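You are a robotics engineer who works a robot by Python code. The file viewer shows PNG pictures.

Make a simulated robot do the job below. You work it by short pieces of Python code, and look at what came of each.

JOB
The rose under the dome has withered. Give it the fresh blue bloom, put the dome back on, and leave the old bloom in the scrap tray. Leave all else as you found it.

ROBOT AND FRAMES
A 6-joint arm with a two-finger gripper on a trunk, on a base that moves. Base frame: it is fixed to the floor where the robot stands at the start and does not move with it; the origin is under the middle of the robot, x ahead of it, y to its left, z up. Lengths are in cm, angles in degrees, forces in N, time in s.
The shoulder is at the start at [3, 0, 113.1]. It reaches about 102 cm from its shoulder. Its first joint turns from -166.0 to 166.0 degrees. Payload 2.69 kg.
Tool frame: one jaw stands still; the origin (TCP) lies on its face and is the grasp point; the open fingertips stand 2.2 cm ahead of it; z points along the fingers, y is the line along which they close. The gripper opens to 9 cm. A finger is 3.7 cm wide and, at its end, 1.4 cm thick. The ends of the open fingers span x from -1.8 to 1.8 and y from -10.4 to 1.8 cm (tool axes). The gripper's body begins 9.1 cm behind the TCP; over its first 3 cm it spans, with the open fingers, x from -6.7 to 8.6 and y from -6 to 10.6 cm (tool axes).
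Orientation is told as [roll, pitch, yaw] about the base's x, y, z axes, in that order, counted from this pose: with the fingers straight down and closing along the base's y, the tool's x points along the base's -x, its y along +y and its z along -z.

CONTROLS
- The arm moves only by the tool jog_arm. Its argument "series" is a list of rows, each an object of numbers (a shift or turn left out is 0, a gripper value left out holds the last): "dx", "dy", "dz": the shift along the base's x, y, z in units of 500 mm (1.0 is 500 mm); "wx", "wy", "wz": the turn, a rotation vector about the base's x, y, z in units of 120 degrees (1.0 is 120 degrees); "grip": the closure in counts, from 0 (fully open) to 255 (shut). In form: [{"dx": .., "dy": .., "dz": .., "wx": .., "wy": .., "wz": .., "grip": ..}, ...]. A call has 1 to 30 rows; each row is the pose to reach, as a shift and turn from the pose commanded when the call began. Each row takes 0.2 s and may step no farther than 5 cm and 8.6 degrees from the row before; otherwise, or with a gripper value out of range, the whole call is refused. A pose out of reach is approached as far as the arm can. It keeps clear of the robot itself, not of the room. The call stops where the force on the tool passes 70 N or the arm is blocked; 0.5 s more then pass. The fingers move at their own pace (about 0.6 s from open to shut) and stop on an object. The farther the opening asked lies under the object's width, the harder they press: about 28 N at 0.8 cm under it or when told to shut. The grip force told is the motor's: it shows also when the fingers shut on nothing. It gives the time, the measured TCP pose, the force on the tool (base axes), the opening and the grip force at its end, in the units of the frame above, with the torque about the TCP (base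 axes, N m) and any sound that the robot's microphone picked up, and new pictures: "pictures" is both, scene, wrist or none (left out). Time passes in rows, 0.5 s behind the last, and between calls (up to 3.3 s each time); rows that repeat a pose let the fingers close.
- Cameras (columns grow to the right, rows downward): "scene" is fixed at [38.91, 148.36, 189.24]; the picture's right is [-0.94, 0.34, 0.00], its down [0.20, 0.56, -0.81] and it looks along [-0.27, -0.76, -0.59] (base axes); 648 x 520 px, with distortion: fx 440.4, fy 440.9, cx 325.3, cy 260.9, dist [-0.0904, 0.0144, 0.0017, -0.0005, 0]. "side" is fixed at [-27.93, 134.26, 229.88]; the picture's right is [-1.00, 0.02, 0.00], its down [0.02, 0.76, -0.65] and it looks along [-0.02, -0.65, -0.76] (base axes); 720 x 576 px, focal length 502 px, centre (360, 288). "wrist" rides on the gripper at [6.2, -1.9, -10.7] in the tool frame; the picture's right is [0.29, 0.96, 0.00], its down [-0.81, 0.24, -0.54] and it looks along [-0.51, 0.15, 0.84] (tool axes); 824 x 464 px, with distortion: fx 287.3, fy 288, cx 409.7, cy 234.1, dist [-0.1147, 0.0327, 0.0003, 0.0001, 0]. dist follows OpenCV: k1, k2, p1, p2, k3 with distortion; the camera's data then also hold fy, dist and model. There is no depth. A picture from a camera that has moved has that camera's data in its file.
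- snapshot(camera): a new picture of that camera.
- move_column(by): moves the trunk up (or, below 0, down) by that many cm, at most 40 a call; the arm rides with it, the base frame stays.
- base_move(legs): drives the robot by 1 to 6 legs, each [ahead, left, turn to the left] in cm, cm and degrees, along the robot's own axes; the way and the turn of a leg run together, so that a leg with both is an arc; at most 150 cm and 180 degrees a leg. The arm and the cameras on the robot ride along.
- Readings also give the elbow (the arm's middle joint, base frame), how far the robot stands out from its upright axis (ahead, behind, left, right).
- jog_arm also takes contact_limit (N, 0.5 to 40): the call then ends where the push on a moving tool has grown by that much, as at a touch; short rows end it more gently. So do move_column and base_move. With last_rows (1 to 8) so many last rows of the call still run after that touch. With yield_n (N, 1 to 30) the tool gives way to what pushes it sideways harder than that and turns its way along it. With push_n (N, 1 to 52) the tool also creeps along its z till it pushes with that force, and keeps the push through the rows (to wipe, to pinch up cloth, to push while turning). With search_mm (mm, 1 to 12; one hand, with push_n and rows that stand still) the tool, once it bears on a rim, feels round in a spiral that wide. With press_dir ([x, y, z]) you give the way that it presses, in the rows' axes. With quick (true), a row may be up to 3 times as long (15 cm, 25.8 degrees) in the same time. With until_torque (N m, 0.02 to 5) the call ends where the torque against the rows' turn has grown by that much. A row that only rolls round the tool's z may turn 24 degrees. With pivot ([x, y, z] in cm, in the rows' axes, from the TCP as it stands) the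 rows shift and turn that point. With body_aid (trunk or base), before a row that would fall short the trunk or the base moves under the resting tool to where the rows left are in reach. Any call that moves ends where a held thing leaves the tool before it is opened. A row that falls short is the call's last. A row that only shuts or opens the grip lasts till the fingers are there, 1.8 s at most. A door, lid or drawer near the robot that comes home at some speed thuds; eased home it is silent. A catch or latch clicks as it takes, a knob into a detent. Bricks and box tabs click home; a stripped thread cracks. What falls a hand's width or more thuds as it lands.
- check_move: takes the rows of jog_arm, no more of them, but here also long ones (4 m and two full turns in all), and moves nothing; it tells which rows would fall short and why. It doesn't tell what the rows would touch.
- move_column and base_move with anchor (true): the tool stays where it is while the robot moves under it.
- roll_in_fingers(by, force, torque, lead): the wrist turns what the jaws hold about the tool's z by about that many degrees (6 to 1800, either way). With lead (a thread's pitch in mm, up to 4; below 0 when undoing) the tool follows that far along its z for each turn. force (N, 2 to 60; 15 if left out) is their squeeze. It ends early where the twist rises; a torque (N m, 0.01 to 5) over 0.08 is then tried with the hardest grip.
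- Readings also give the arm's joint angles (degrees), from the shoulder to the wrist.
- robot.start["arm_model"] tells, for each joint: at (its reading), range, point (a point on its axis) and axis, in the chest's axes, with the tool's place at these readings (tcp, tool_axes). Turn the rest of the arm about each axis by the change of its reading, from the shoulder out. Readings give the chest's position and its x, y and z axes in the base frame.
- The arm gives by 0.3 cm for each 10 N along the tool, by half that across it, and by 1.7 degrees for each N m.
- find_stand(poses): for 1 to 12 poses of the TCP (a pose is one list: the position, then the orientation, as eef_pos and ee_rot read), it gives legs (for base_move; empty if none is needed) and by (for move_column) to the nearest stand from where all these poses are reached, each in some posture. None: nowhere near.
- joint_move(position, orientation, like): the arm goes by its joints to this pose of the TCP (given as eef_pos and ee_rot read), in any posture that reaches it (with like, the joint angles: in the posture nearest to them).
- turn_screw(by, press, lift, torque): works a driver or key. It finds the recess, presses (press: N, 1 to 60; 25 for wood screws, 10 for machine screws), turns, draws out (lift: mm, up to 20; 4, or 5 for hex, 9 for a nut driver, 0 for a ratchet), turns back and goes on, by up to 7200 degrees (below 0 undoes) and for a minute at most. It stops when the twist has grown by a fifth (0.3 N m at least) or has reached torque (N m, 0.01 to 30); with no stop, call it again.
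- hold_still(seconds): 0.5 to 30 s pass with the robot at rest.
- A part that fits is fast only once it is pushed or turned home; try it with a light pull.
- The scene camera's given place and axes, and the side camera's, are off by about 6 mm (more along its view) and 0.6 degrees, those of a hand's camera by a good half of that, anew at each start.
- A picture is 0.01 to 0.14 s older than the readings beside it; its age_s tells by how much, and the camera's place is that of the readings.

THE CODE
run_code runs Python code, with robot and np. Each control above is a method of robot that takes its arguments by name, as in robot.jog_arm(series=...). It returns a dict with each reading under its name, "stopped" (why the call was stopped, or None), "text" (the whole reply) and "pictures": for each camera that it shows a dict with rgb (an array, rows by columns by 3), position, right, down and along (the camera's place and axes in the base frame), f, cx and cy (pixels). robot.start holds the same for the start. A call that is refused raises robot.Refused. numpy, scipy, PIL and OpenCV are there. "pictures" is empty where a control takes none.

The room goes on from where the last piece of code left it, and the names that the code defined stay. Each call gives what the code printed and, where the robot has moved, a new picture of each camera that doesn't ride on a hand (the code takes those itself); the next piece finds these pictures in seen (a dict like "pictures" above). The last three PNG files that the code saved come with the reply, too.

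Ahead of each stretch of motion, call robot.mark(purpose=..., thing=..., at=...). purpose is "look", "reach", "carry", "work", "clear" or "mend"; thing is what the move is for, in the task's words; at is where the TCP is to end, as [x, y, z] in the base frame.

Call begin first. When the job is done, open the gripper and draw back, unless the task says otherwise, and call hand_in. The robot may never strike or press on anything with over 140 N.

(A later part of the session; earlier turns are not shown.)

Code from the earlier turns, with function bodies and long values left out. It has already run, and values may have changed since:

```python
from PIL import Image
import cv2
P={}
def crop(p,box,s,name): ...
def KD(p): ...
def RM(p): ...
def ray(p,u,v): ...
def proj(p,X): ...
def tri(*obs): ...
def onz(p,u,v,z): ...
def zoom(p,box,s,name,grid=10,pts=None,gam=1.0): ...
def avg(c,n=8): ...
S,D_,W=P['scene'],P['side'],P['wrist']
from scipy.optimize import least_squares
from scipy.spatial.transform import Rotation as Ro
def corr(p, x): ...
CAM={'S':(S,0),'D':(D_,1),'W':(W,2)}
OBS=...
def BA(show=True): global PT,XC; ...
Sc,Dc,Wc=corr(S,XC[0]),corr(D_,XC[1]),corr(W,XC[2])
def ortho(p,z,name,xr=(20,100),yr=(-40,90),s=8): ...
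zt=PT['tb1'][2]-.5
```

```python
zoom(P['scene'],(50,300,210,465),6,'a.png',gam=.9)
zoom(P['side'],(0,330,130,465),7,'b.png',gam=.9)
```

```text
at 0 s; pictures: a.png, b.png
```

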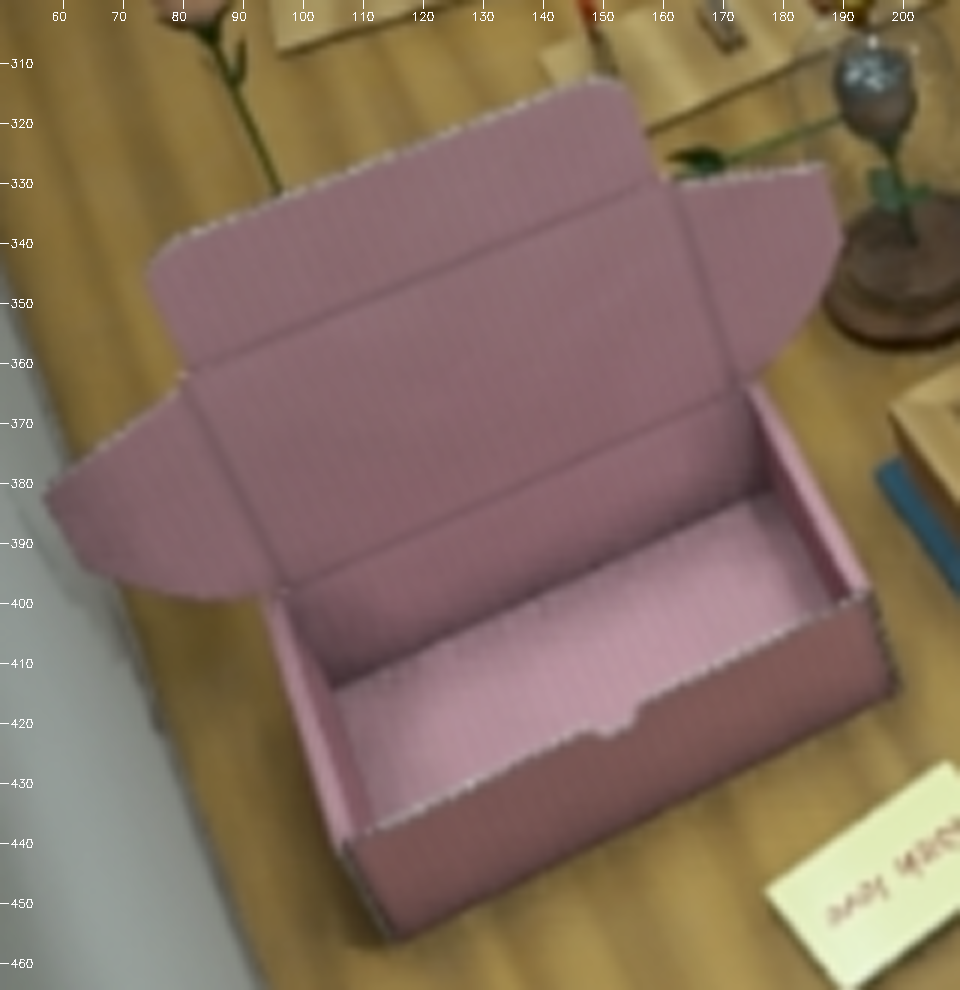

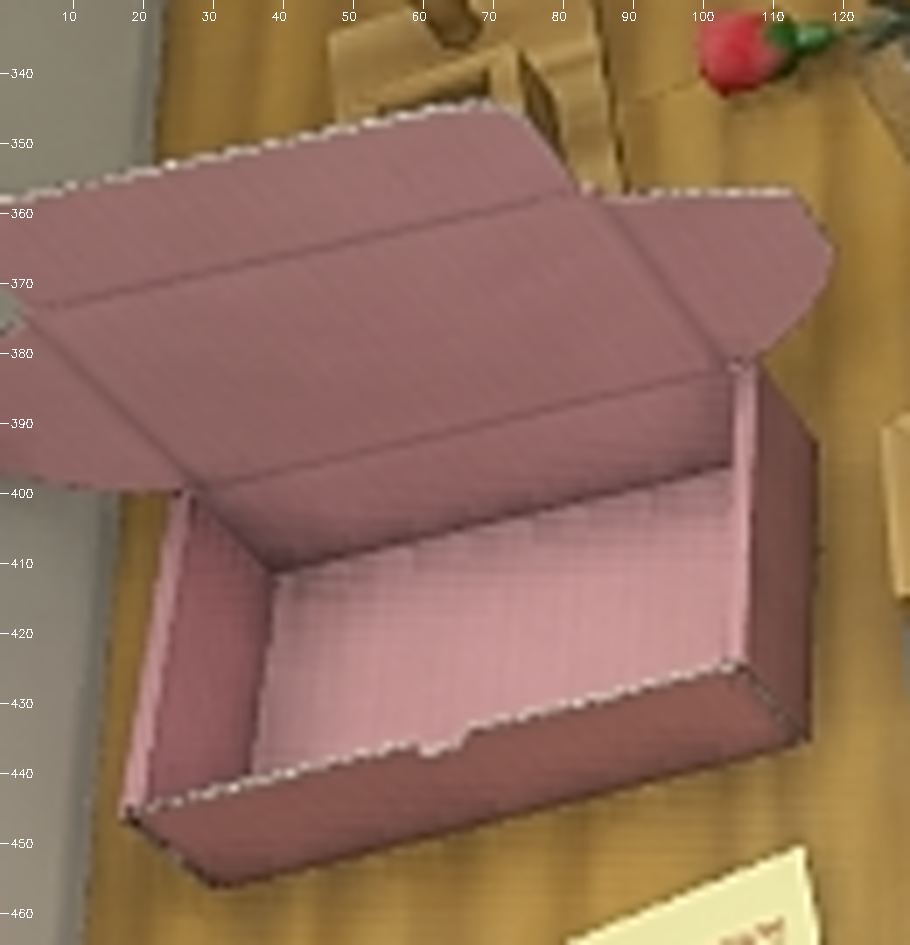

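```python
for n,a,b in [('flap top',(187,326.7),(112.5,357)),('flap',(190,340),(118.5,365.5)),('lidfold',(162,330),(85.5,358)),('lidtop',(149,312),(69,343.7)),('hinge',(173,363),(104.5,382)),('boxfr',(194.5,398),(105.5,424)),('boxfrb',(199.5,414.5),(115.3,435)),('boxfl',(106,439),(17.5,446)),('tallrose',(81,297),(36.3,297))]:
    X,e=tri((Sc,*a),(Dc,*b));print(n,X,e,proj(Wc,X).round())
# dome size from the wrist view
def rad(p,u,v,c):
    o,d=ray(p,u,v); # distance of ray from vertical axis at c, and height of closest approach
    t=np.dot(np.array(c[:2])-o[:2],d[:2])/np.dot(d[:2],d[:2]);X=o+t*d
    return round(float(np.linalg.norm(X[:2]-c[:2])),2),round(float(X[2]),2)
c=np.array([43.56,36.15])
for n,uv in [('baseL',(326.7,228)),('baseR',(395,232)),('ringL',(332.5,232)),('ringR',(388,237)),('inL',(336,233)),('inR',(383.5,237)),('domeL',(316,267)),('domeL2',(308,295)),('domeR',(382,270)),('domeR2',(377,305)),('knobL',(325,331)),('knobR',(345,331)),('neckL',(333,319)),('neckR',(343,320)),('bloomL',(327.5,293)),('bloomR',(361.5,292)),('bloomR2',(362,283))]:
    print(n,rad(Wc,*uv,c))
for n,uv in [('knobtop',(334.3,336)),('neck',(338.5,318)),('bloomtop',(344.5,297)),('calyx',(352,266)),('leaf',(355.5,253))]: print(n,rad(Wc,*uv,c))
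```

```text
flap top [46.28 47.38 97.19] [array([-0.1, -0.1]), array([0.1, 0.1])] [[424. 358.]]
flap [46.55 46.99 91.39] [array([-0.4, -0.4]), array([0.3, 0.4])] [[419. 322.]]
lidfold [53.05 49.1  99.65] [array([0.1, 0.1]), array([-0.1, -0.1])] [[421. 405.]]
lidtop [ 54.93  48.83 107.01] [array([0.1, 0.1]), array([-0.1, -0.1])] [[415. 475.]]
hinge [52.95 48.92 85.1 ] [array([0.3, 0.3]), array([-0.2, -0.3])] [[418. 319.]]
boxfr [48.35 63.55 84.52] [array([-0.1, -0.1]), array([0.1, 0.1])] [[506. 315.]]
boxfrb [48.39 63.4  76.31] [array([-0. , -0.1]), array([0. , 0.1])] [[494. 283.]]
boxfl [72.18 70.13 85.36] [array([0.7, 0.7]), array([-0.5, -0.7])] [[482. 394.]]
tallrose [77.46 24.43 99.31] [array([-0.4, -0.3]), array([0.4, 0.4])] [[239. 444.]]
baseL (5.33, 80.66)
baseR (5.68, 76.71)
ringL (4.28, 80.74)
ringR (4.6, 78.14)
inL (3.72, 80.52)
inR (3.86, 78.14)
domeL (4.47, 89.49)
domeL2 (4.07, 94.36)
domeR (4.3, 86.71)
domeR2 (4.22, 93.41)
knobL (1.0, 98.26)
knobR (1.1, 97.69)
neckL (0.52, 96.42)
neckR (0.6, 96.24)
bloomL (2.0, 92.87)
bloomR (2.05, 91.33)
bloomR2 (1.89, 89.66)
knobtop (0.1, 98.59)
neck (0.05, 96.09)
bloomtop (0.12, 92.71)
calyx (0.04, 86.63)
leaf (0.04, 83.52)
at 0 s; pictures: none, as the robot has not moved
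```

```python
def Rtool(rpy): return Ro.from_euler('xyz',rpy,degrees=True).as_matrix()@np.diag([-1.,1,-1])
p0=np.array(robot.start['eef_pos']);R0=Rtool(robot.start['ee_rot'])
tp=np.array([[0,0,0],[0,0,2.2],[0,-9,2.2],[0,10.6,-9.1],[6.2,-1.9,-10.7],[0,0,-9.1]])
pts=p0+tp@R0.T
zoom(S,(215,170,315,290),8,'a.png',pts=proj(Sc,pts),gam=.6)
zoom(D_,(130,230,220,335),9,'b.png',pts=proj(Dc,pts),gam=.6)
zoom(W,(0,0,824,464),2,'c.png',grid=50,pts=proj(Wc,pts[:3]),gam=.55)
print(proj(Sc,pts),proj(Dc,pts))
```

```text
[[252.84263977 265.39049017]
 [253.56162114 271.0067811 ]
 [247.67353782 255.14794542]
 [257.63387093 260.96581592]
 [268.07651488 229.2665661 ]
 [249.74129051 240.97649942]] [[184.16950862 312.53034456]
 [186.05175807 316.85710468]
 [191.67122551 294.50318079]
 [167.81148694 322.77104778]
 [197.05735966 284.76001387]
 [175.92843845 293.58645074]]
at 0 s; pictures: a.png, b.png, c.png
```

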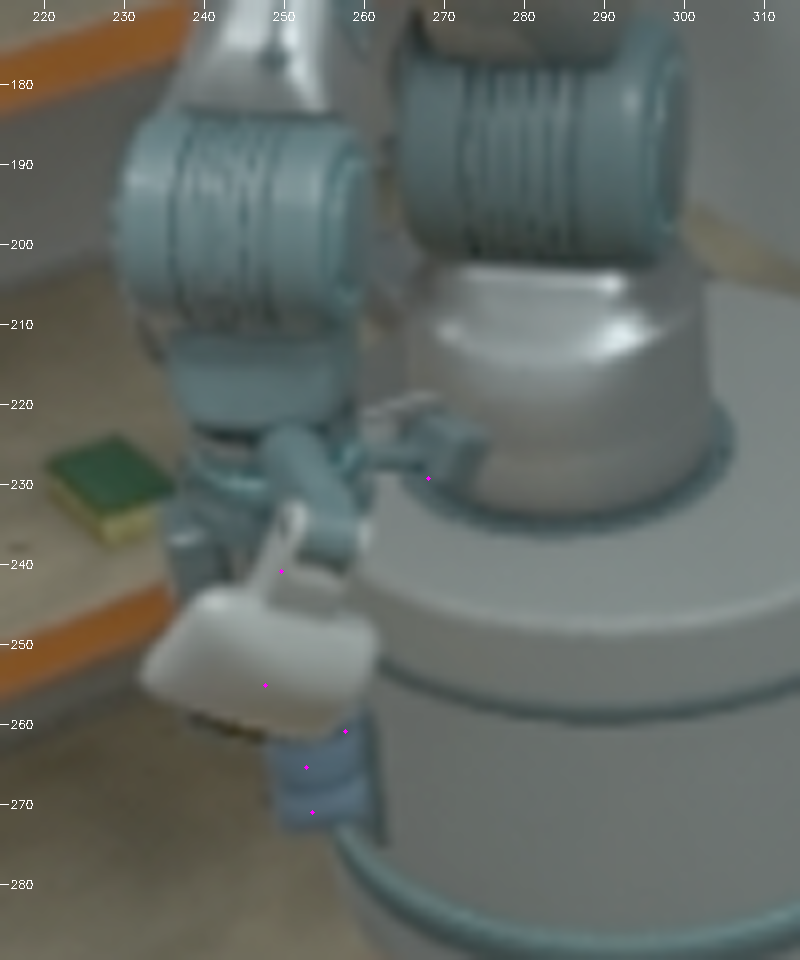

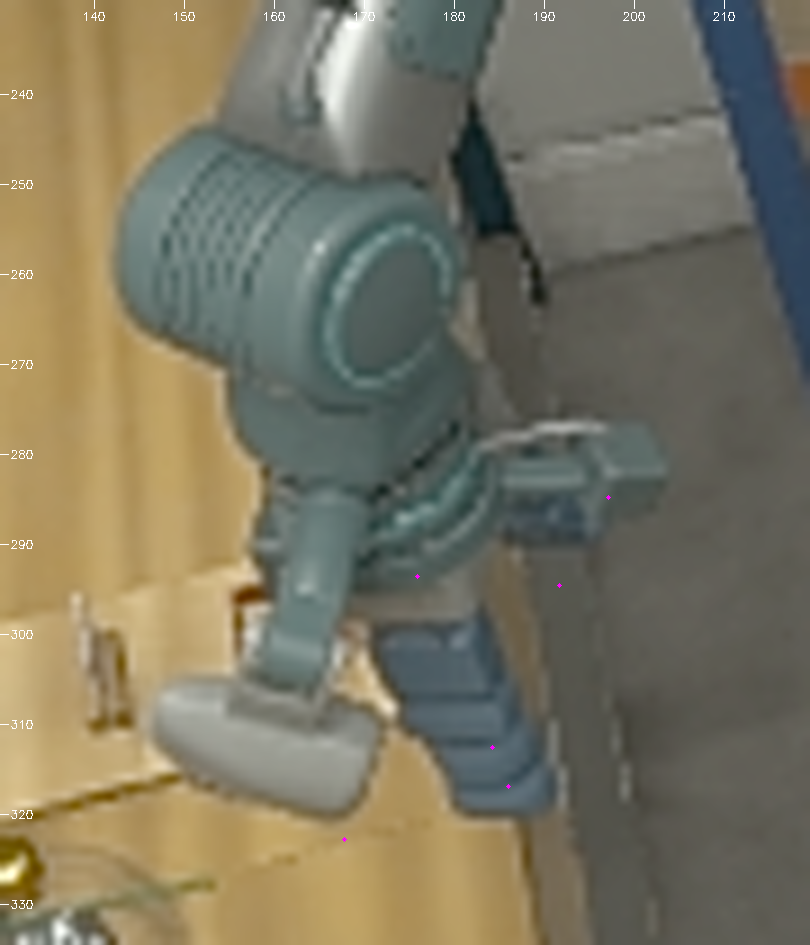

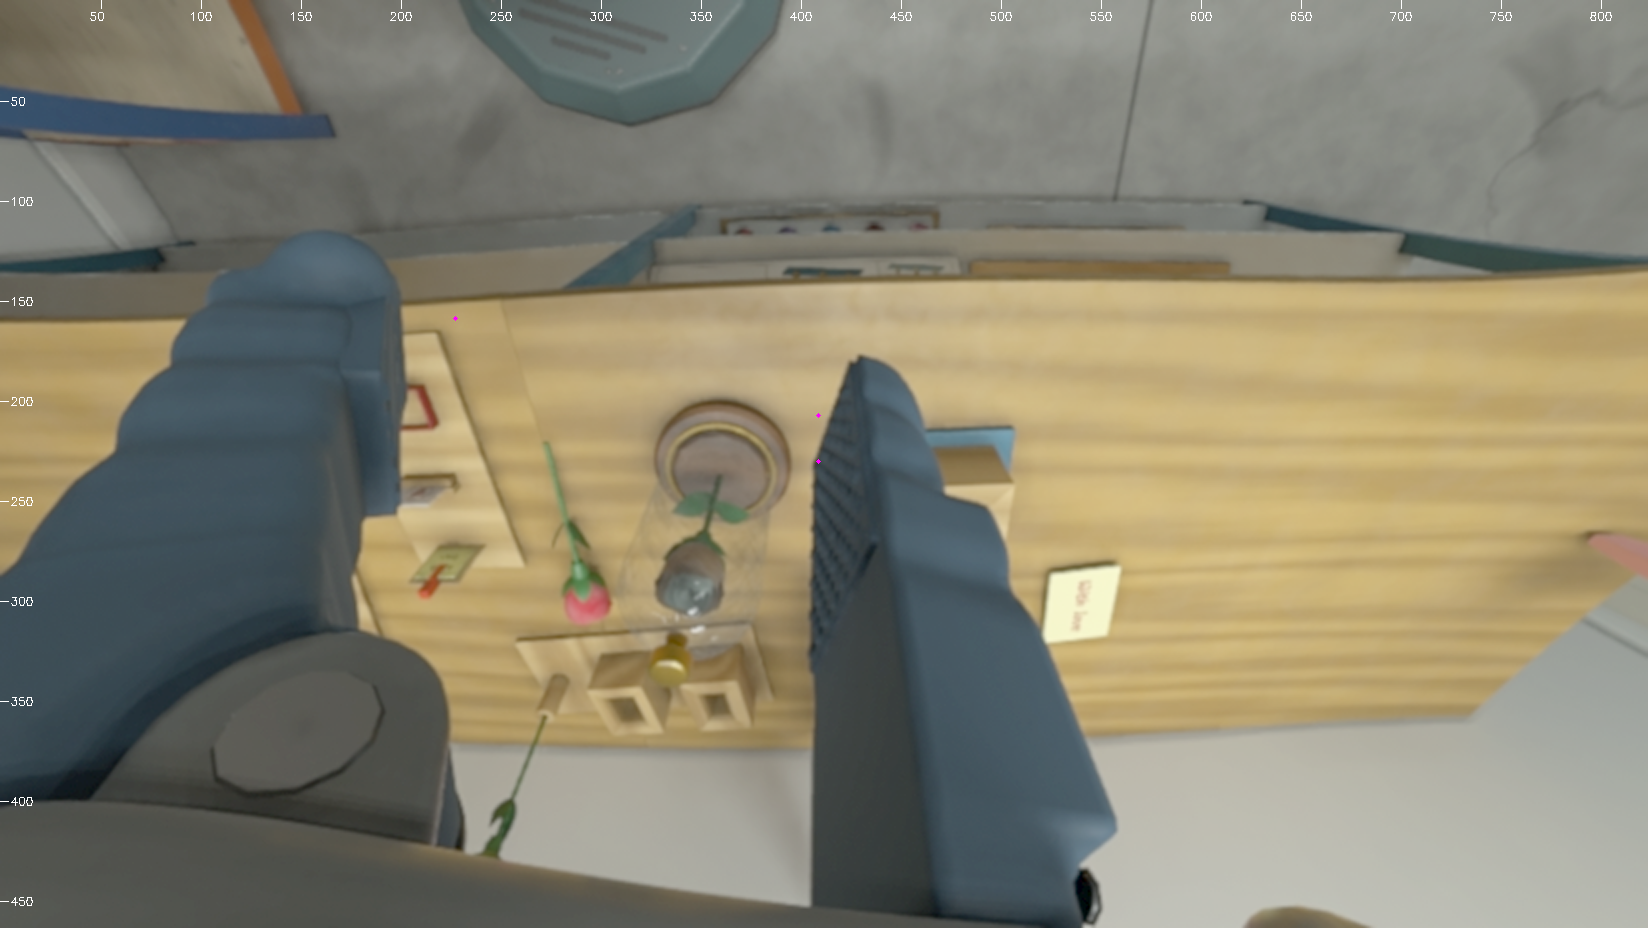

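```python
CMD={'p':np.array(robot.start['eef_pos'],float),'R':Ro.from_euler('xyz',robot.start['ee_rot'],degrees=True),'g':0}
def G(op): return int(round(np.clip(255*(1-op/9),0,255)))
def blend(pts,r):
    pts=[np.array(p,float) for p in pts];out=[pts[0]]
    for i in range(1,len(pts)-1):
        a,b,c=pts[i-1],pts[i],pts[i+1]
        ri=r[i-1] if hasattr(r,'__len__') else r
        la,lc=np.linalg.norm(a-b),np.linalg.norm(c-b)
        ra,rc=(ri if hasattr(ri,'__len__') else (ri,ri))
        s=b+(a-b)/la*min(ra,la*(1 if i==1 else .5));e=b+(c-b)/lc*min(rc,lc*(1 if i==len(pts)-2 else .5))
        for t in np.linspace(0,1,15): out.append((1-t)**2*s+2*t*(1-t)*b+t*t*e)
    out.append(pts[-1]);return np.array(out)
def plan(pts,rpy=None,grip=None,v=18,r=4,acc=30,gw=(0,.8),n=None):
    path=blend([CMD['p']]+list(pts),r)
    s=np.r_[0,np.cumsum(np.linalg.norm(np.diff(path,axis=0),axis=1))];L=s[-1]
    R1=CMD['R'] if rpy is None else Ro.from_euler('xyz',rpy,degrees=True)
    rv=(R1*CMD['R'].inv()).as_rotvec(degrees=True);ang=np.linalg.norm(rv)
    ta=min(v/acc,np.sqrt(max(L,1e-6)/acc));T=L/min(v,acc*ta)+ta
    N=n or max(2,int(np.ceil(T/.2)),int(np.ceil(ang*1.5/7.5)))
    fa=min(.5,ta/T);t=np.arange(1,N+1)/N
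    u=np.where(t<fa,t*t/(2*fa*(1-fa)),np.where(t>1-fa,1-(1-t)**2/(2*fa*(1-fa)),(t-fa/2)/(1-fa)))
    rows=[];g0=CMD['g'];g1=g0 if grip is None else grip
    for ti,ui in zip(t,u):
        p=np.array([np.interp(ui*L,s,path[:,k]) for k in range(3)]);d=(p-CMD['p'])/50
        w=rv*(3*ti**2-2*ti**3)/120
        g=g0+(g1-g0)*np.clip((ti-gw[0])/(gw[1]-gw[0]),0,1)
        rows.append(dict(dx=d[0],dy=d[1],dz=d[2],wx=w[0],wy=w[1],wz=w[2],grip=int(round(g))))
    rows=[{k:(float(x) if k!='grip' else x) for k,x in q.items()} for q in rows]
    return rows,path[-1],R1,g1
def show(r): print({k:r.get(k) for k in ['stopped','time_s','eef_pos','ee_rot','ft_force','torque','opening','grasp_force','joint angles']},[l for l in r['text'].split('\n') if 'sound' in l.lower() or 'heard' in l.lower()])
def go(pts,rpy=None,grip=None,v=18,r=4,acc=30,gw=(0,.8),n=None,tail=[],**kw):
    rows,p1,R1,g1=plan(pts,rpy,grip,v,r,acc,gw,n)
    for g in tail:
        rows.append(dict(rows[-1],grip=g));g1=g
    res=robot.jog_arm(series=rows,**kw);show(res)
    if res['stopped']: CMD.update(p=np.array(res['eef_pos'],float),R=Ro.from_euler('xyz',res['ee_rot'],degrees=True),g=g1);print(res['text'])
    else: CMD.update(p=p1,R=R1,g=g1)
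    return res
YAW=40;RPY=[0,0,YAW];Rt=Rtool(RPY);ty=Rt[:,1];tx=Rt[:,0]
def chk(pts):
    rows=[]
    rv=(Ro.from_euler('xyz',RPY,degrees=True)*CMD['R'].inv()).as_rotvec(degrees=True)/120
    for p in pts:
        d=(np.array(p)-CMD['p'])/50;rows.append(dict(dx=float(d[0]),dy=float(d[1]),dz=float(d[2]),wx=float(rv[0]),wy=float(rv[1]),wz=float(rv[2])))
    print(robot.check_move(series=rows)['text'])
chk([(42.7,37.2,105),(42.7,37.2,98.8),(42.7,37.2,117),(51,-9,117),(51,-9,96.8),(51,-9,104),(42,38,100),(42,38,91),(42,38,100),(74,-14,92),(74,-14,80.5),(72,-1,88),(72,-1,80)])
K0=np.array([43.55,36.2,0])
tgt=K0+1.3*ty+[0,0,104]
robot.mark(purpose='reach',thing='dome',at=[float(x) for x in K0+1.2*ty+[0,0,98.8]])
r=go([tgt+[0,0,3],tgt],RPY,G(4.5),r=[(8,3)])
W1=avg('wrist');zoom(W1,(0,0,824,464),2,'c.png',grid=50,gam=.7)
```

```text
every row is in reach
{'stopped': None, 'time_s': 3.6, 'eef_pos': [42.5, 37.08, 104.17], 'ee_rot': [0.1, -0.1, 40.0], 'ft_force': [0.7, 0.6, -0.1], 'torque': [0.02, 0.01, 0.01], 'opening': 4.48, 'grasp_force': 0.1, 'joint angles': [-43.2, 26.5, 0.0, 100.7, 0.1, 52.6, 3.0]} []
at 4 s; pictures: scene, side, c.png
```

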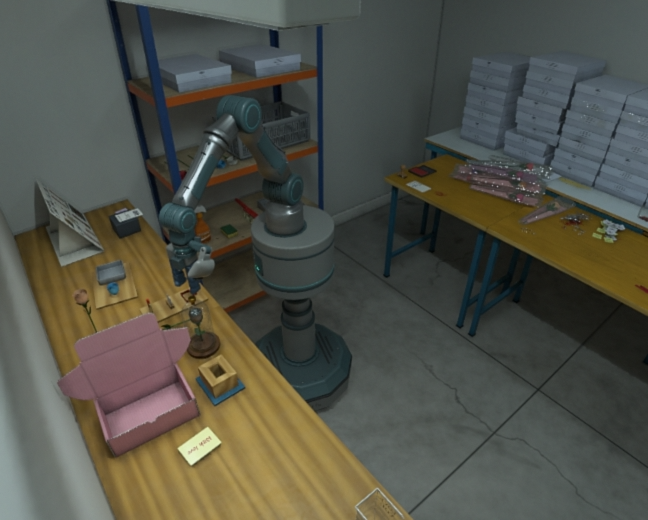

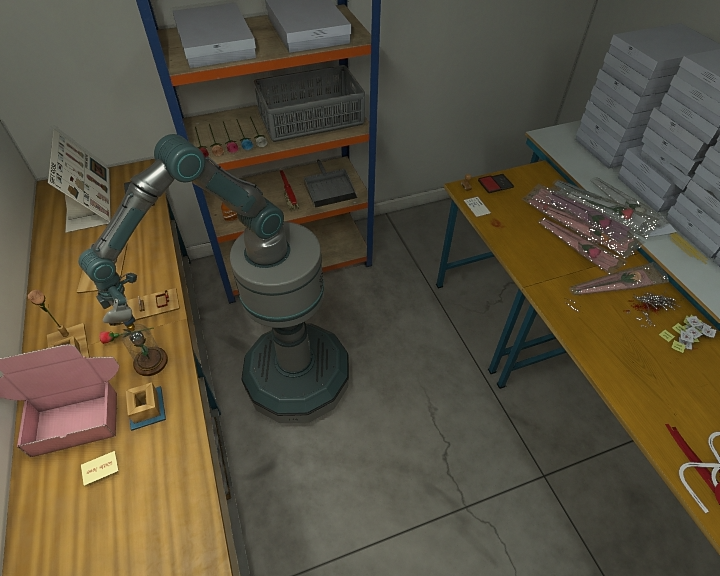

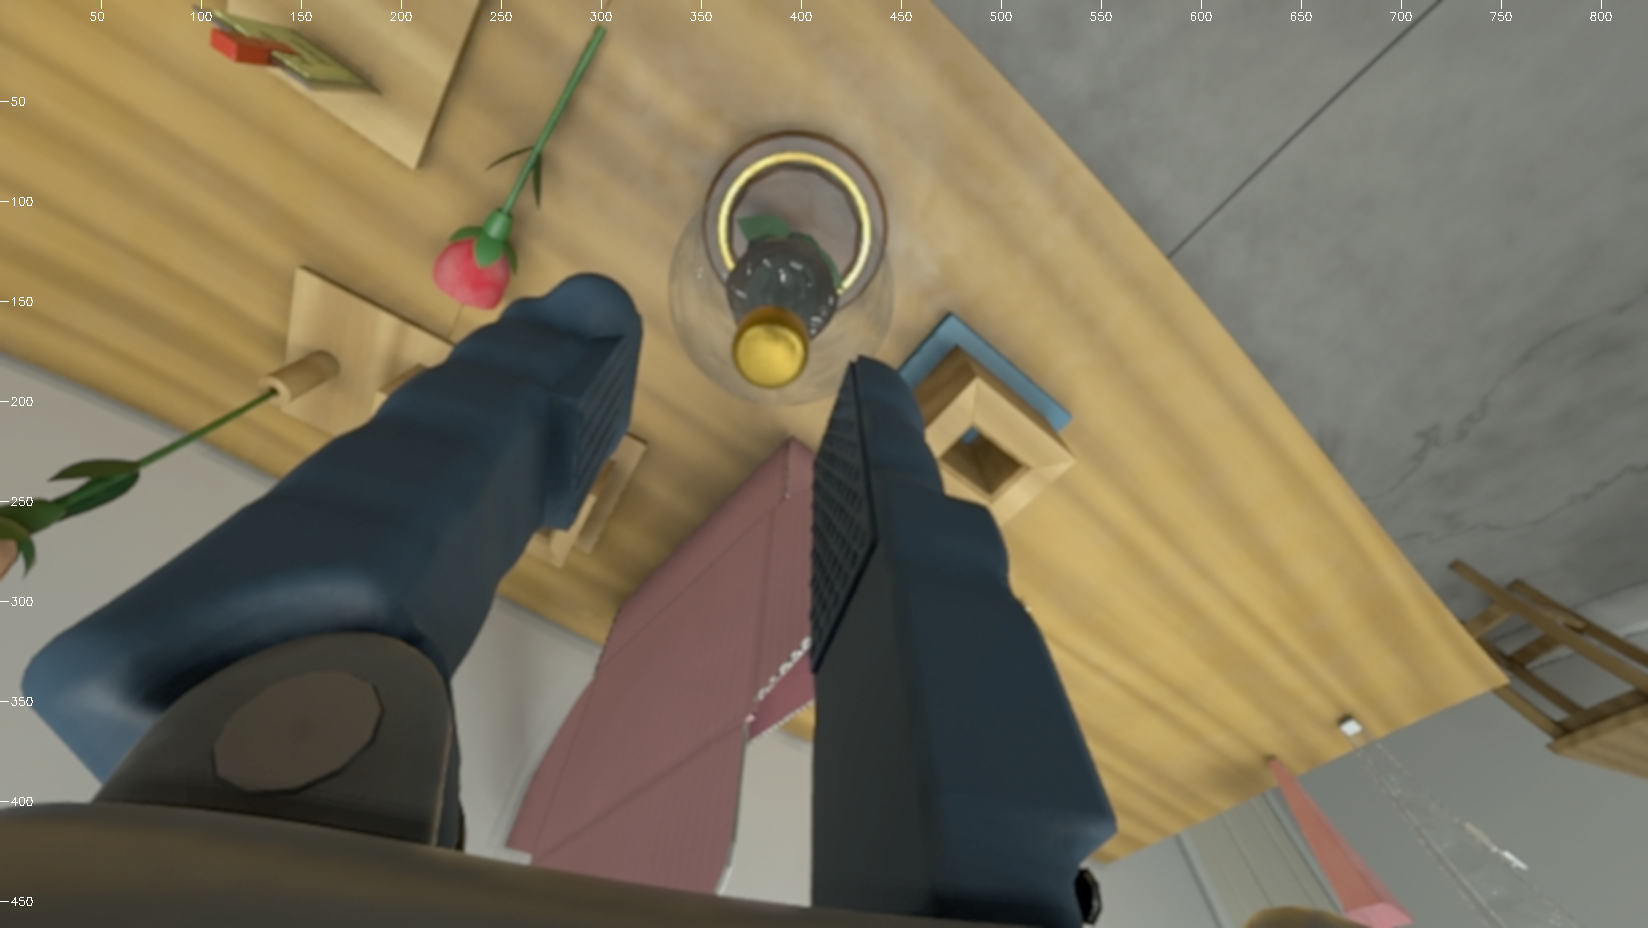

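```python
LOG=[(CMD['p'].copy(),np.array(r['eef_pos']),np.array(r['ee_rot']))]
print(CMD['p'],{k:v for k,v in W1.items() if k!='rgb'})
W1c=corr(W1,XC[2])
zoom(W1,(325,55,455,210),7,'a.png',gam=.7,pts=proj(W1c,[PT['knob'],PT['stemfoot']]))
zoom(W1,(90,0,320,210),5,'b.png',gam=.8,pts=proj(W1c,list(PT.values())))
zoom(W1,(440,140,560,280),7,'c.png',gam=.8,pts=proj(W1c,list(PT.values())))
```

```text
[ 42.71437611  37.19585778 104.        ] {'position': array([ 39.12,  31.74, 114.85]), 'right': array([-0.8372,  0.5468,  0.001 ]), 'down': array([0.4616, 0.7058, 0.5374]), 'along': array([ 0.2931,  0.4504, -0.8433]), 'f': 287.3, 'cx': 409.7, 'cy': 234.1, 'fy': 288.0, 'dist': array([-1.147e-01,  3.270e-02,  3.000e-04,  1.000e-04,  0.000e+00]), 'model': 'radial', 'age_s': 0.029}
at 4 s; pictures: a.png, b.png, c.png
```

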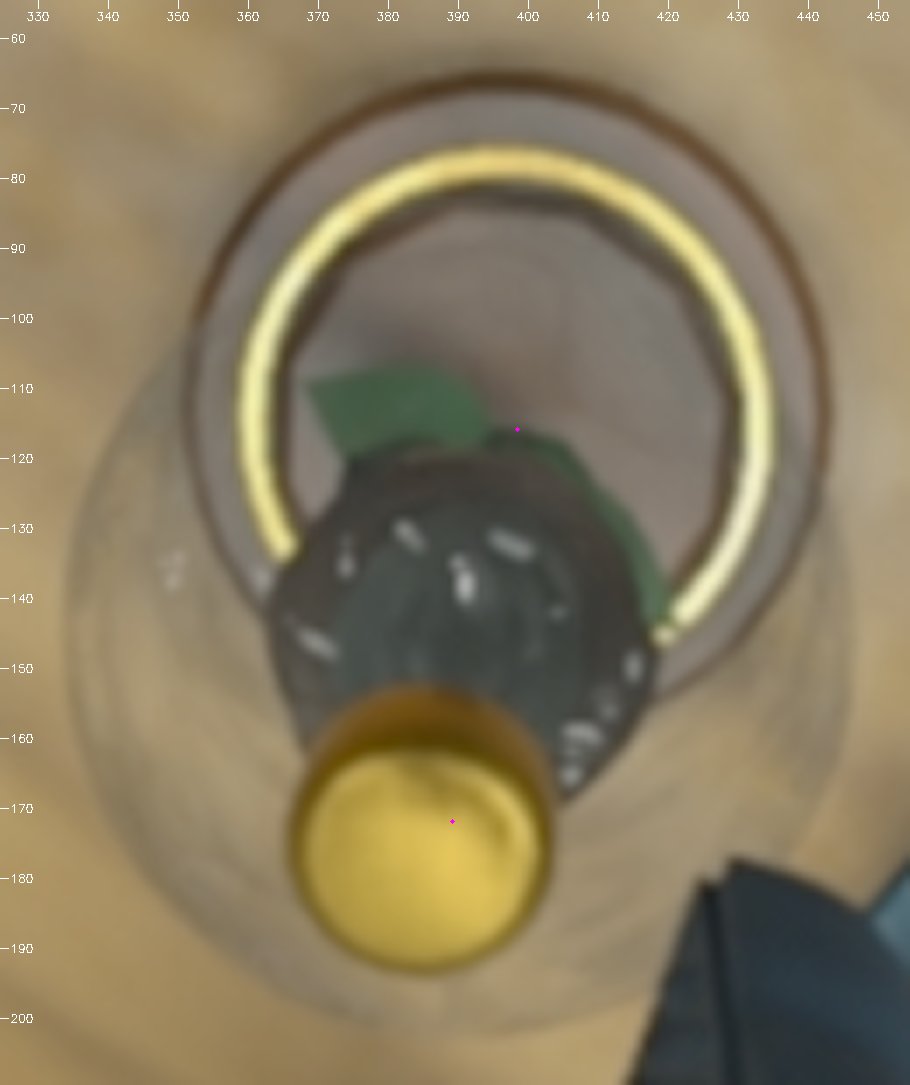

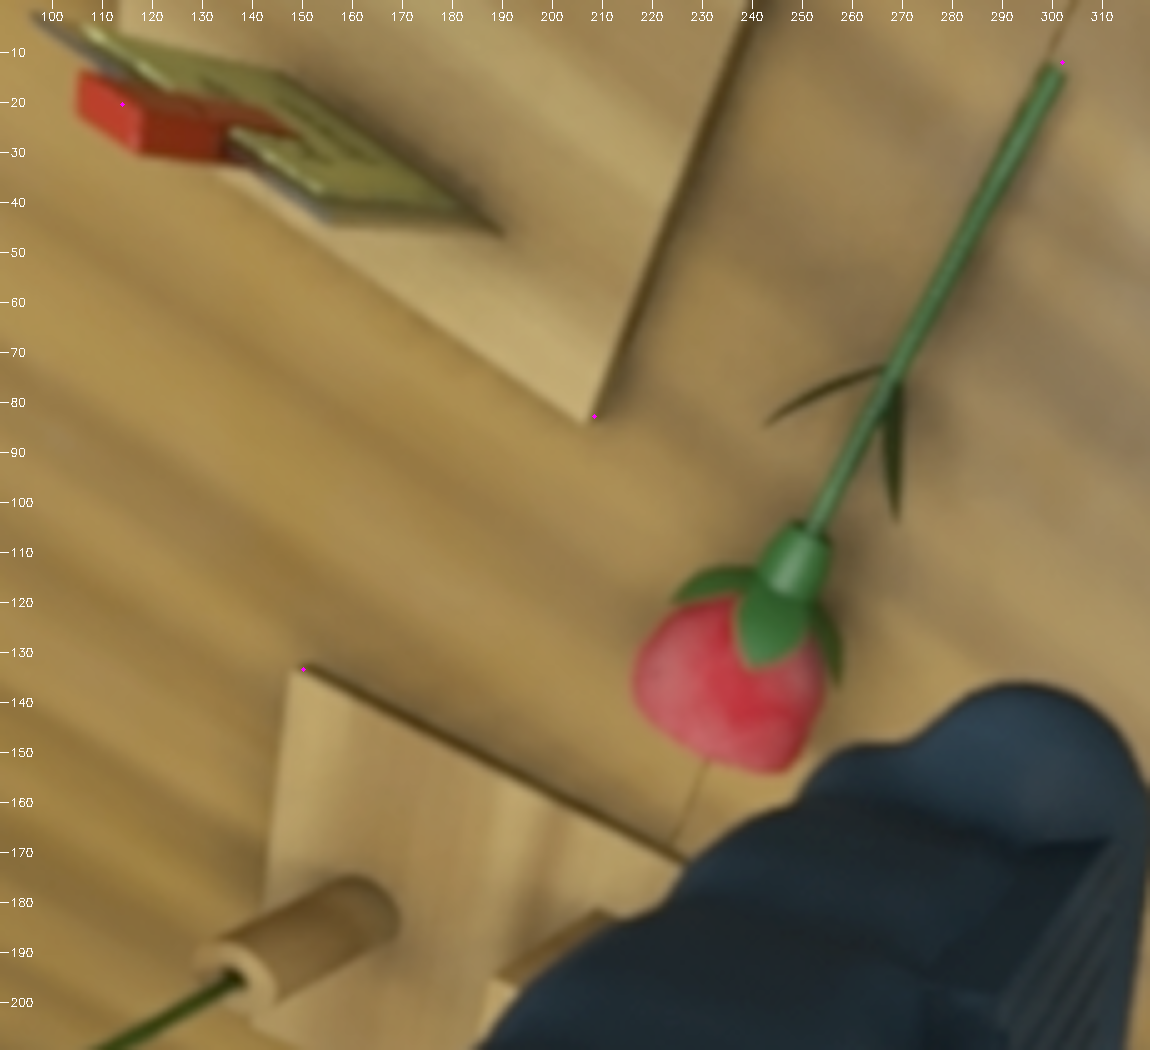

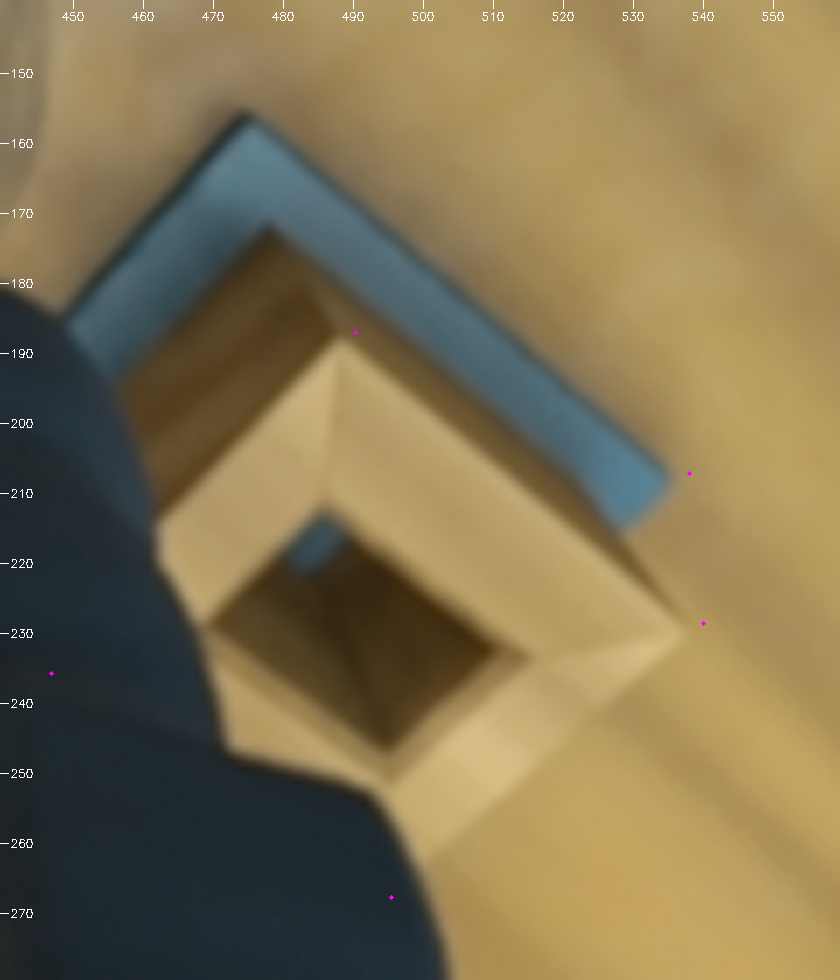

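```python
CAM['W1']=(W1,2)
for n,uv in {'brd2':(206.7,84.7),'rack1':(148.3,133.3),'stemend':(300.3,12.5),'peg':(111.5,22),'blk1':(537.7,230),'blk2':(488.3,187.7),'blue1':(535.7,208.3)}.items(): OBS[n]['W1']=uv
OBS['knobtop']={'W':(334.3,336.3),'W1':(384.6,177)}
OBS['ringc']={}
del OBS['ringc']
def vcorr(p,x,v):
    q=corr(p,x)
    if v is not None:
        Rv=Ro.from_rotvec(np.radians(v[:3])).as_matrix()
        for k in('right','down','along'): q[k]=Rv@q[k]
        q['position']=q['position']+v[3:]
    return q
CIRC={}  # name: (init [x,y,z,r], {cam:[uv..]})
def BA(show=True):
    global XC,PT,CC,CI
    names=list(OBS);wv=[c for c in CAM if CAM[c][1]==2];cn=list(CIRC)
    X0=[tri(*[(CAM[c][0],*uv) for c,uv in OBS[n].items()])[0] for n in names]
    sig=np.r_[np.array([.4,.4,.4,.4,.4,.6]*2+[.25,.25,.25,.25,.25,.35]),[.08,.08,.08,.1,.1,.1]*len(wv)];m=len(sig);m2=m+3*len(names)
    def cams(x): return {c:vcorr(p,x[6*i:6*i+6],x[18+6*wv.index(c):24+6*wv.index(c)] if i==2 else None) for c,(p,i) in CAM.items()}
    def f(x):
        cs=cams(x);r=[x[:m]/sig];Xs=x[m:m2].reshape(-1,3)
        for c in cs:
            ks=[k for k,n in enumerate(names) if c in OBS[n]]
            if ks: r.append((proj(cs[c],Xs[ks])-np.array([OBS[names[k]][c] for k in ks])).ravel()/.5)
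        for k,n in enumerate(cn):
            cx,cy,cz,cr=x[m2+4*k:m2+4*k+4]
            for c,uvs in CIRC[n][1].items():
                p=cs[c];K,Dd=KD(p)
                nn=cv2.undistortPointsIter(np.array(uvs,float)[:,None],K,Dd,None,None,(3,50,1e-9))[:,0]
                d=np.c_[nn,np.ones(len(nn))]@RM(p);t=(cz-p['position'][2])/d[:,2];X=p['position']+d*t[:,None]
                r.append((np.hypot(X[:,0]-cx,X[:,1]-cy)-cr)/t*p['f']/.7)
        return np.concatenate(r)
    s=least_squares(f,np.r_[np.zeros(m),np.ravel(X0),np.ravel([CIRC[n][0] for n in cn])],loss='soft_l1',f_scale=2)
    XC=s.x[:18].reshape(3,6);PT={n:s.x[m+3*k:m+3+3*k] for k,n in enumerate(names)};CC=cams(s.x);CI={n:s.x[m2+4*k:m2+4*k+4] for k,n in enumerate(cn)}
    print(XC.round(2));print(dict(zip(wv,s.x[18:m].reshape(-1,6).round(2).tolist())),s.cost);print({n:v.round(2) for n,v in CI.items()})
    if show:
        for n in names: print(n,PT[n].round(2),{c:(proj(CC[c],PT[n])[0]-uv).round(1).tolist() for c,uv in OBS[n].items()})
def ridge(p,c,rr,angs,score,dr=.45):
    # pixel of best score along radial lines round a horizontal circle
    im=cv2.GaussianBlur(p['rgb'].astype(np.float32),(0,0),.6);out=[]
    for a in np.radians(angs):
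        rs=np.linspace(rr-dr,rr+dr,61);X=np.c_[c[0]+rs*np.cos(a),c[1]+rs*np.sin(a),np.full(61,c[2])]
        uv=proj(p,X).astype(np.float32);col=cv2.remap(im,uv[None,:,0],uv[None,:,1],cv2.INTER_CUBIC)[0]
        out.append(tuple(uv[np.argmax(score(col))]))
    return out
sc=lambda c:c[:,0]+c[:,1]-c[:,2]
r0=ridge(Wc,[43.55,36.15,78.6],4.15,range(70,300,15),sc)
r1=ridge(W1c,[43.65,36.05,78.6],4.15,range(110,335,15),sc)
zoom(W,(320,190,400,270),8,'a.png',pts=r0);zoom(W1,(345,55,455,160),6,'b.png',pts=r1)
CIRC['ring']=([43.55,36.15,78.6,4.15],{'W':r0,'W1':r1})
BA()
for n,uv in [('knobL',(365.7,176)),('knobR',(403.7,174)),('domeL',(334,144)),('domeR',(446.3,146)),('bloomL',(363,142)),('bloomR',(419,148))]: print(n,rad(CC['W1'],*uv,PT['knobtop']))
# pad corners in the tool frame, on the plane y=0
def toolcam(p,res):
    R=Rtool(res['ee_rot']);q=dict(p)
    for k in('right','down','along'): q[k]=R.T@p[k]
    q['position']=R.T@(p['position']-np.array(res['eef_pos']));return q
TC=corr(toolcam(W1,r),XC[2]);print(TC['position'])
for uv in [(426,180.5),(437.5,270),(406,233),(407,335)]:
    o,d=ray(TC,*uv);print((o-d*o[1]/d[1]).round(2))
```

```text
[[ 0.12  0.04 -0.27 -0.01 -0.02 -0.14]
 [ 0.39 -0.15  0.04  0.    0.09 -0.1 ]
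 [-0.06 -0.11  0.08  0.08  0.08  0.12]]
{'W': [0.0, -0.01, -0.02, 0.04, -0.01, 0.01], 'W1': [-0.01, 0.01, 0.04, -0.04, 0.01, -0.01]} 8.493453555009188
{'ring': array([43.77, 36.38, 78.66,  4.36])}
stemfoot [43.77 36.31 79.02] {'S': [0.1, 0.4], 'D': [0.2, -0.3], 'W': [-0.0, 0.2]}
knob [43.73 36.37 97.98] {'S': [-0.2, -0.0], 'D': [0.2, 0.0], 'W': [0.0, 0.0]}
card1 [46.81 69.19 77.36] {'S': [0.1, 0.1], 'D': [0.2, -0.0], 'W': [-0.1, 0.2]}
card2 [43.86 75.56 77.54] {'S': [-0.0, 0.0], 'D': [-0.0, -0.0], 'W': [0.0, -0.1]}
card3 [52.88 79.87 77.57] {'S': [0.1, -0.0], 'D': [-0.3, -0.1], 'W': [0.0, -0.1]}
card4 [55.92 73.48 77.58] {'S': [0.0, -0.1], 'D': [-0.1, 0.1], 'W': [-0.0, -0.1]}
blk1 [35.41 57.49 83.13] {'S': [-0.2, -0.0], 'D': [-0.0, 0.1], 'W': [0.1, 0.1], 'W1': [0.1, -0.2]}
blk2 [38.53 48.42 83.16] {'S': [0.2, 0.0], 'D': [0.1, -0.1], 'W1': [-0.1, 0.1]}
blk3 [46.29 51.56 83.26] {'S': [0.1, 0.1], 'D': [-0.1, -0.1]}
blk4 [43.1  60.18 83.16] {'S': [-0.2, -0.2], 'D': [0.1, 0.2]}
blue1 [33.65 58.52 77.07] {'S': [-0.1, 0.0], 'D': [-0.3, 0.1], 'W': [-0.0, 0.0], 'W1': [0.1, -0.1]}
brd1 [38.75 12.36 76.87] {'S': [0.3, 0.2], 'W': [-0.1, 0.1]}
brd2 [61.13 19.96 77.23] {'D': [-0.2, 0.0], 'W': [0.3, 0.1], 'W1': [-0.0, -0.2]}
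peg [60.13 13.83 84.05] {'S': [-0.4, -0.7], 'D': [-0.1, 0.3], 'W': [0.1, -0.0], 'W1': [0.1, -0.1]}
stemend [46.62 21.13 76.32] {'D': [0.1, -0.3], 'W': [-0.2, -0.2], 'W1': [0.0, 0.2]}
rack1 [73.4  18.77 76.87] {'D': [0.3, 0.1], 'W': [-0.4, -0.2], 'W1': [0.0, 0.3]}
tb1 [65.25  1.47 77.09] {'S': [-0.0, -0.0], 'D': [0.0, 0.0]}
tb2 [80.78  3.55 77.34] {'S': [-0.2, -0.2], 'D': [0.1, 0.2]}
tray1 [ 71.11 -22.18  80.09] {'S': [0.3, 0.3], 'D': [-0.2, -0.3]}
tray2 [ 81.4  -20.56  80.37] {'S': [-0.1, -0.1], 'D': [0.0, 0.1]}
tray3 [79.71 -9.67 80.76] {'S': [-0.1, -0.1], 'D': [0.1, 0.1]}
tray4 [ 69.36 -11.04  80.66] {'S': [0.1, 0.1], 'D': [-0.1, -0.1]}
bluebloom [73.78 -2.87 80.21] {'S': [-0.0, -0.0], 'D': [0.0, 0.0]}
knobtop [43.74 36.38 98.52] {'W': [-0.2, -0.1], 'W1': [0.0, 0.1]}
knobL (1.07, 99.4)
knobR (1.13, 97.85)
domeL (3.41, 100.0)
domeR (4.04, 98.02)
bloomL (2.08, 94.58)
bloomR (2.23, 93.23)
[  5.89689664  -1.78360161 -10.63404721]
[ 2.19  0.   -0.43]
[ 2.18  0.   -5.68]
[-0.47 -0.   -0.1 ]
[-0.18  0.   -5.66]
at 4 s; pictures: a.png, b.png
```

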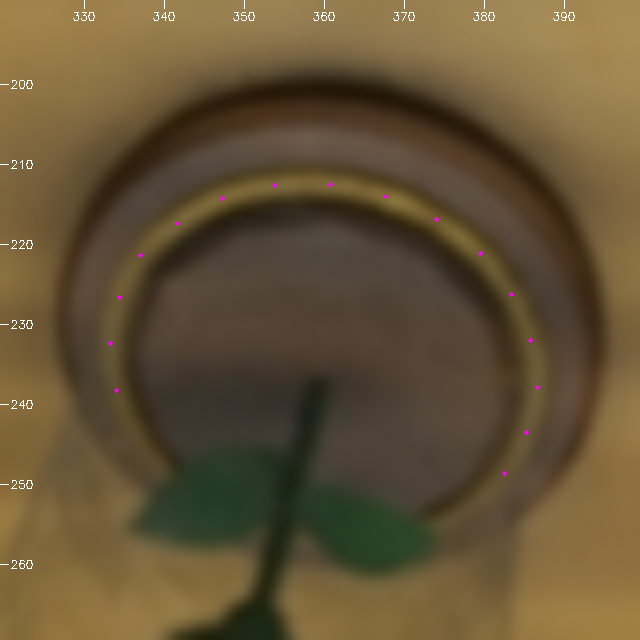

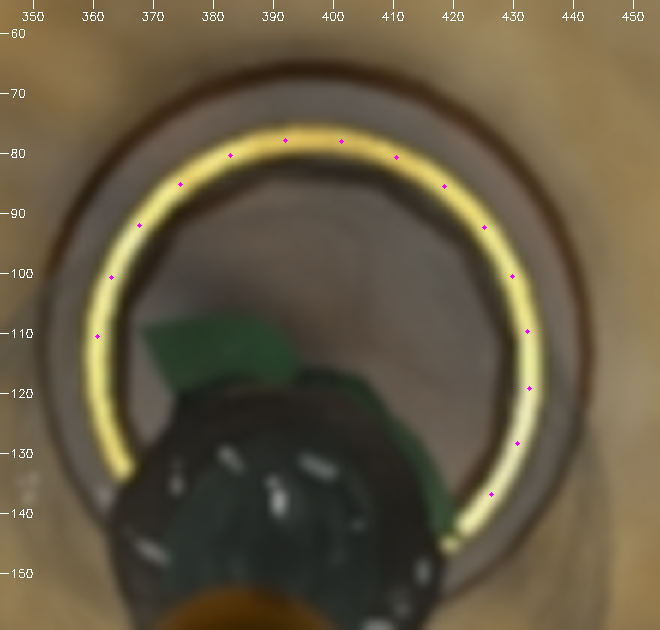

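```python
rr=robot.snapshot(camera='wrist');print({k:v for k,v in rr.items() if k not in('pictures',)})
zoom(W1,(390,165,480,345),6,'a.png',gam=.45)
zoom(W,(390,165,480,345),6,'b.png',gam=.45)
zoom(W1,(250,125,340,285),6,'c.png',gam=.45)
```

```text
{'stopped': None, 'text': 'taken', 'taken': ''}
at 4 s; pictures: a.png, b.png, c.png
```

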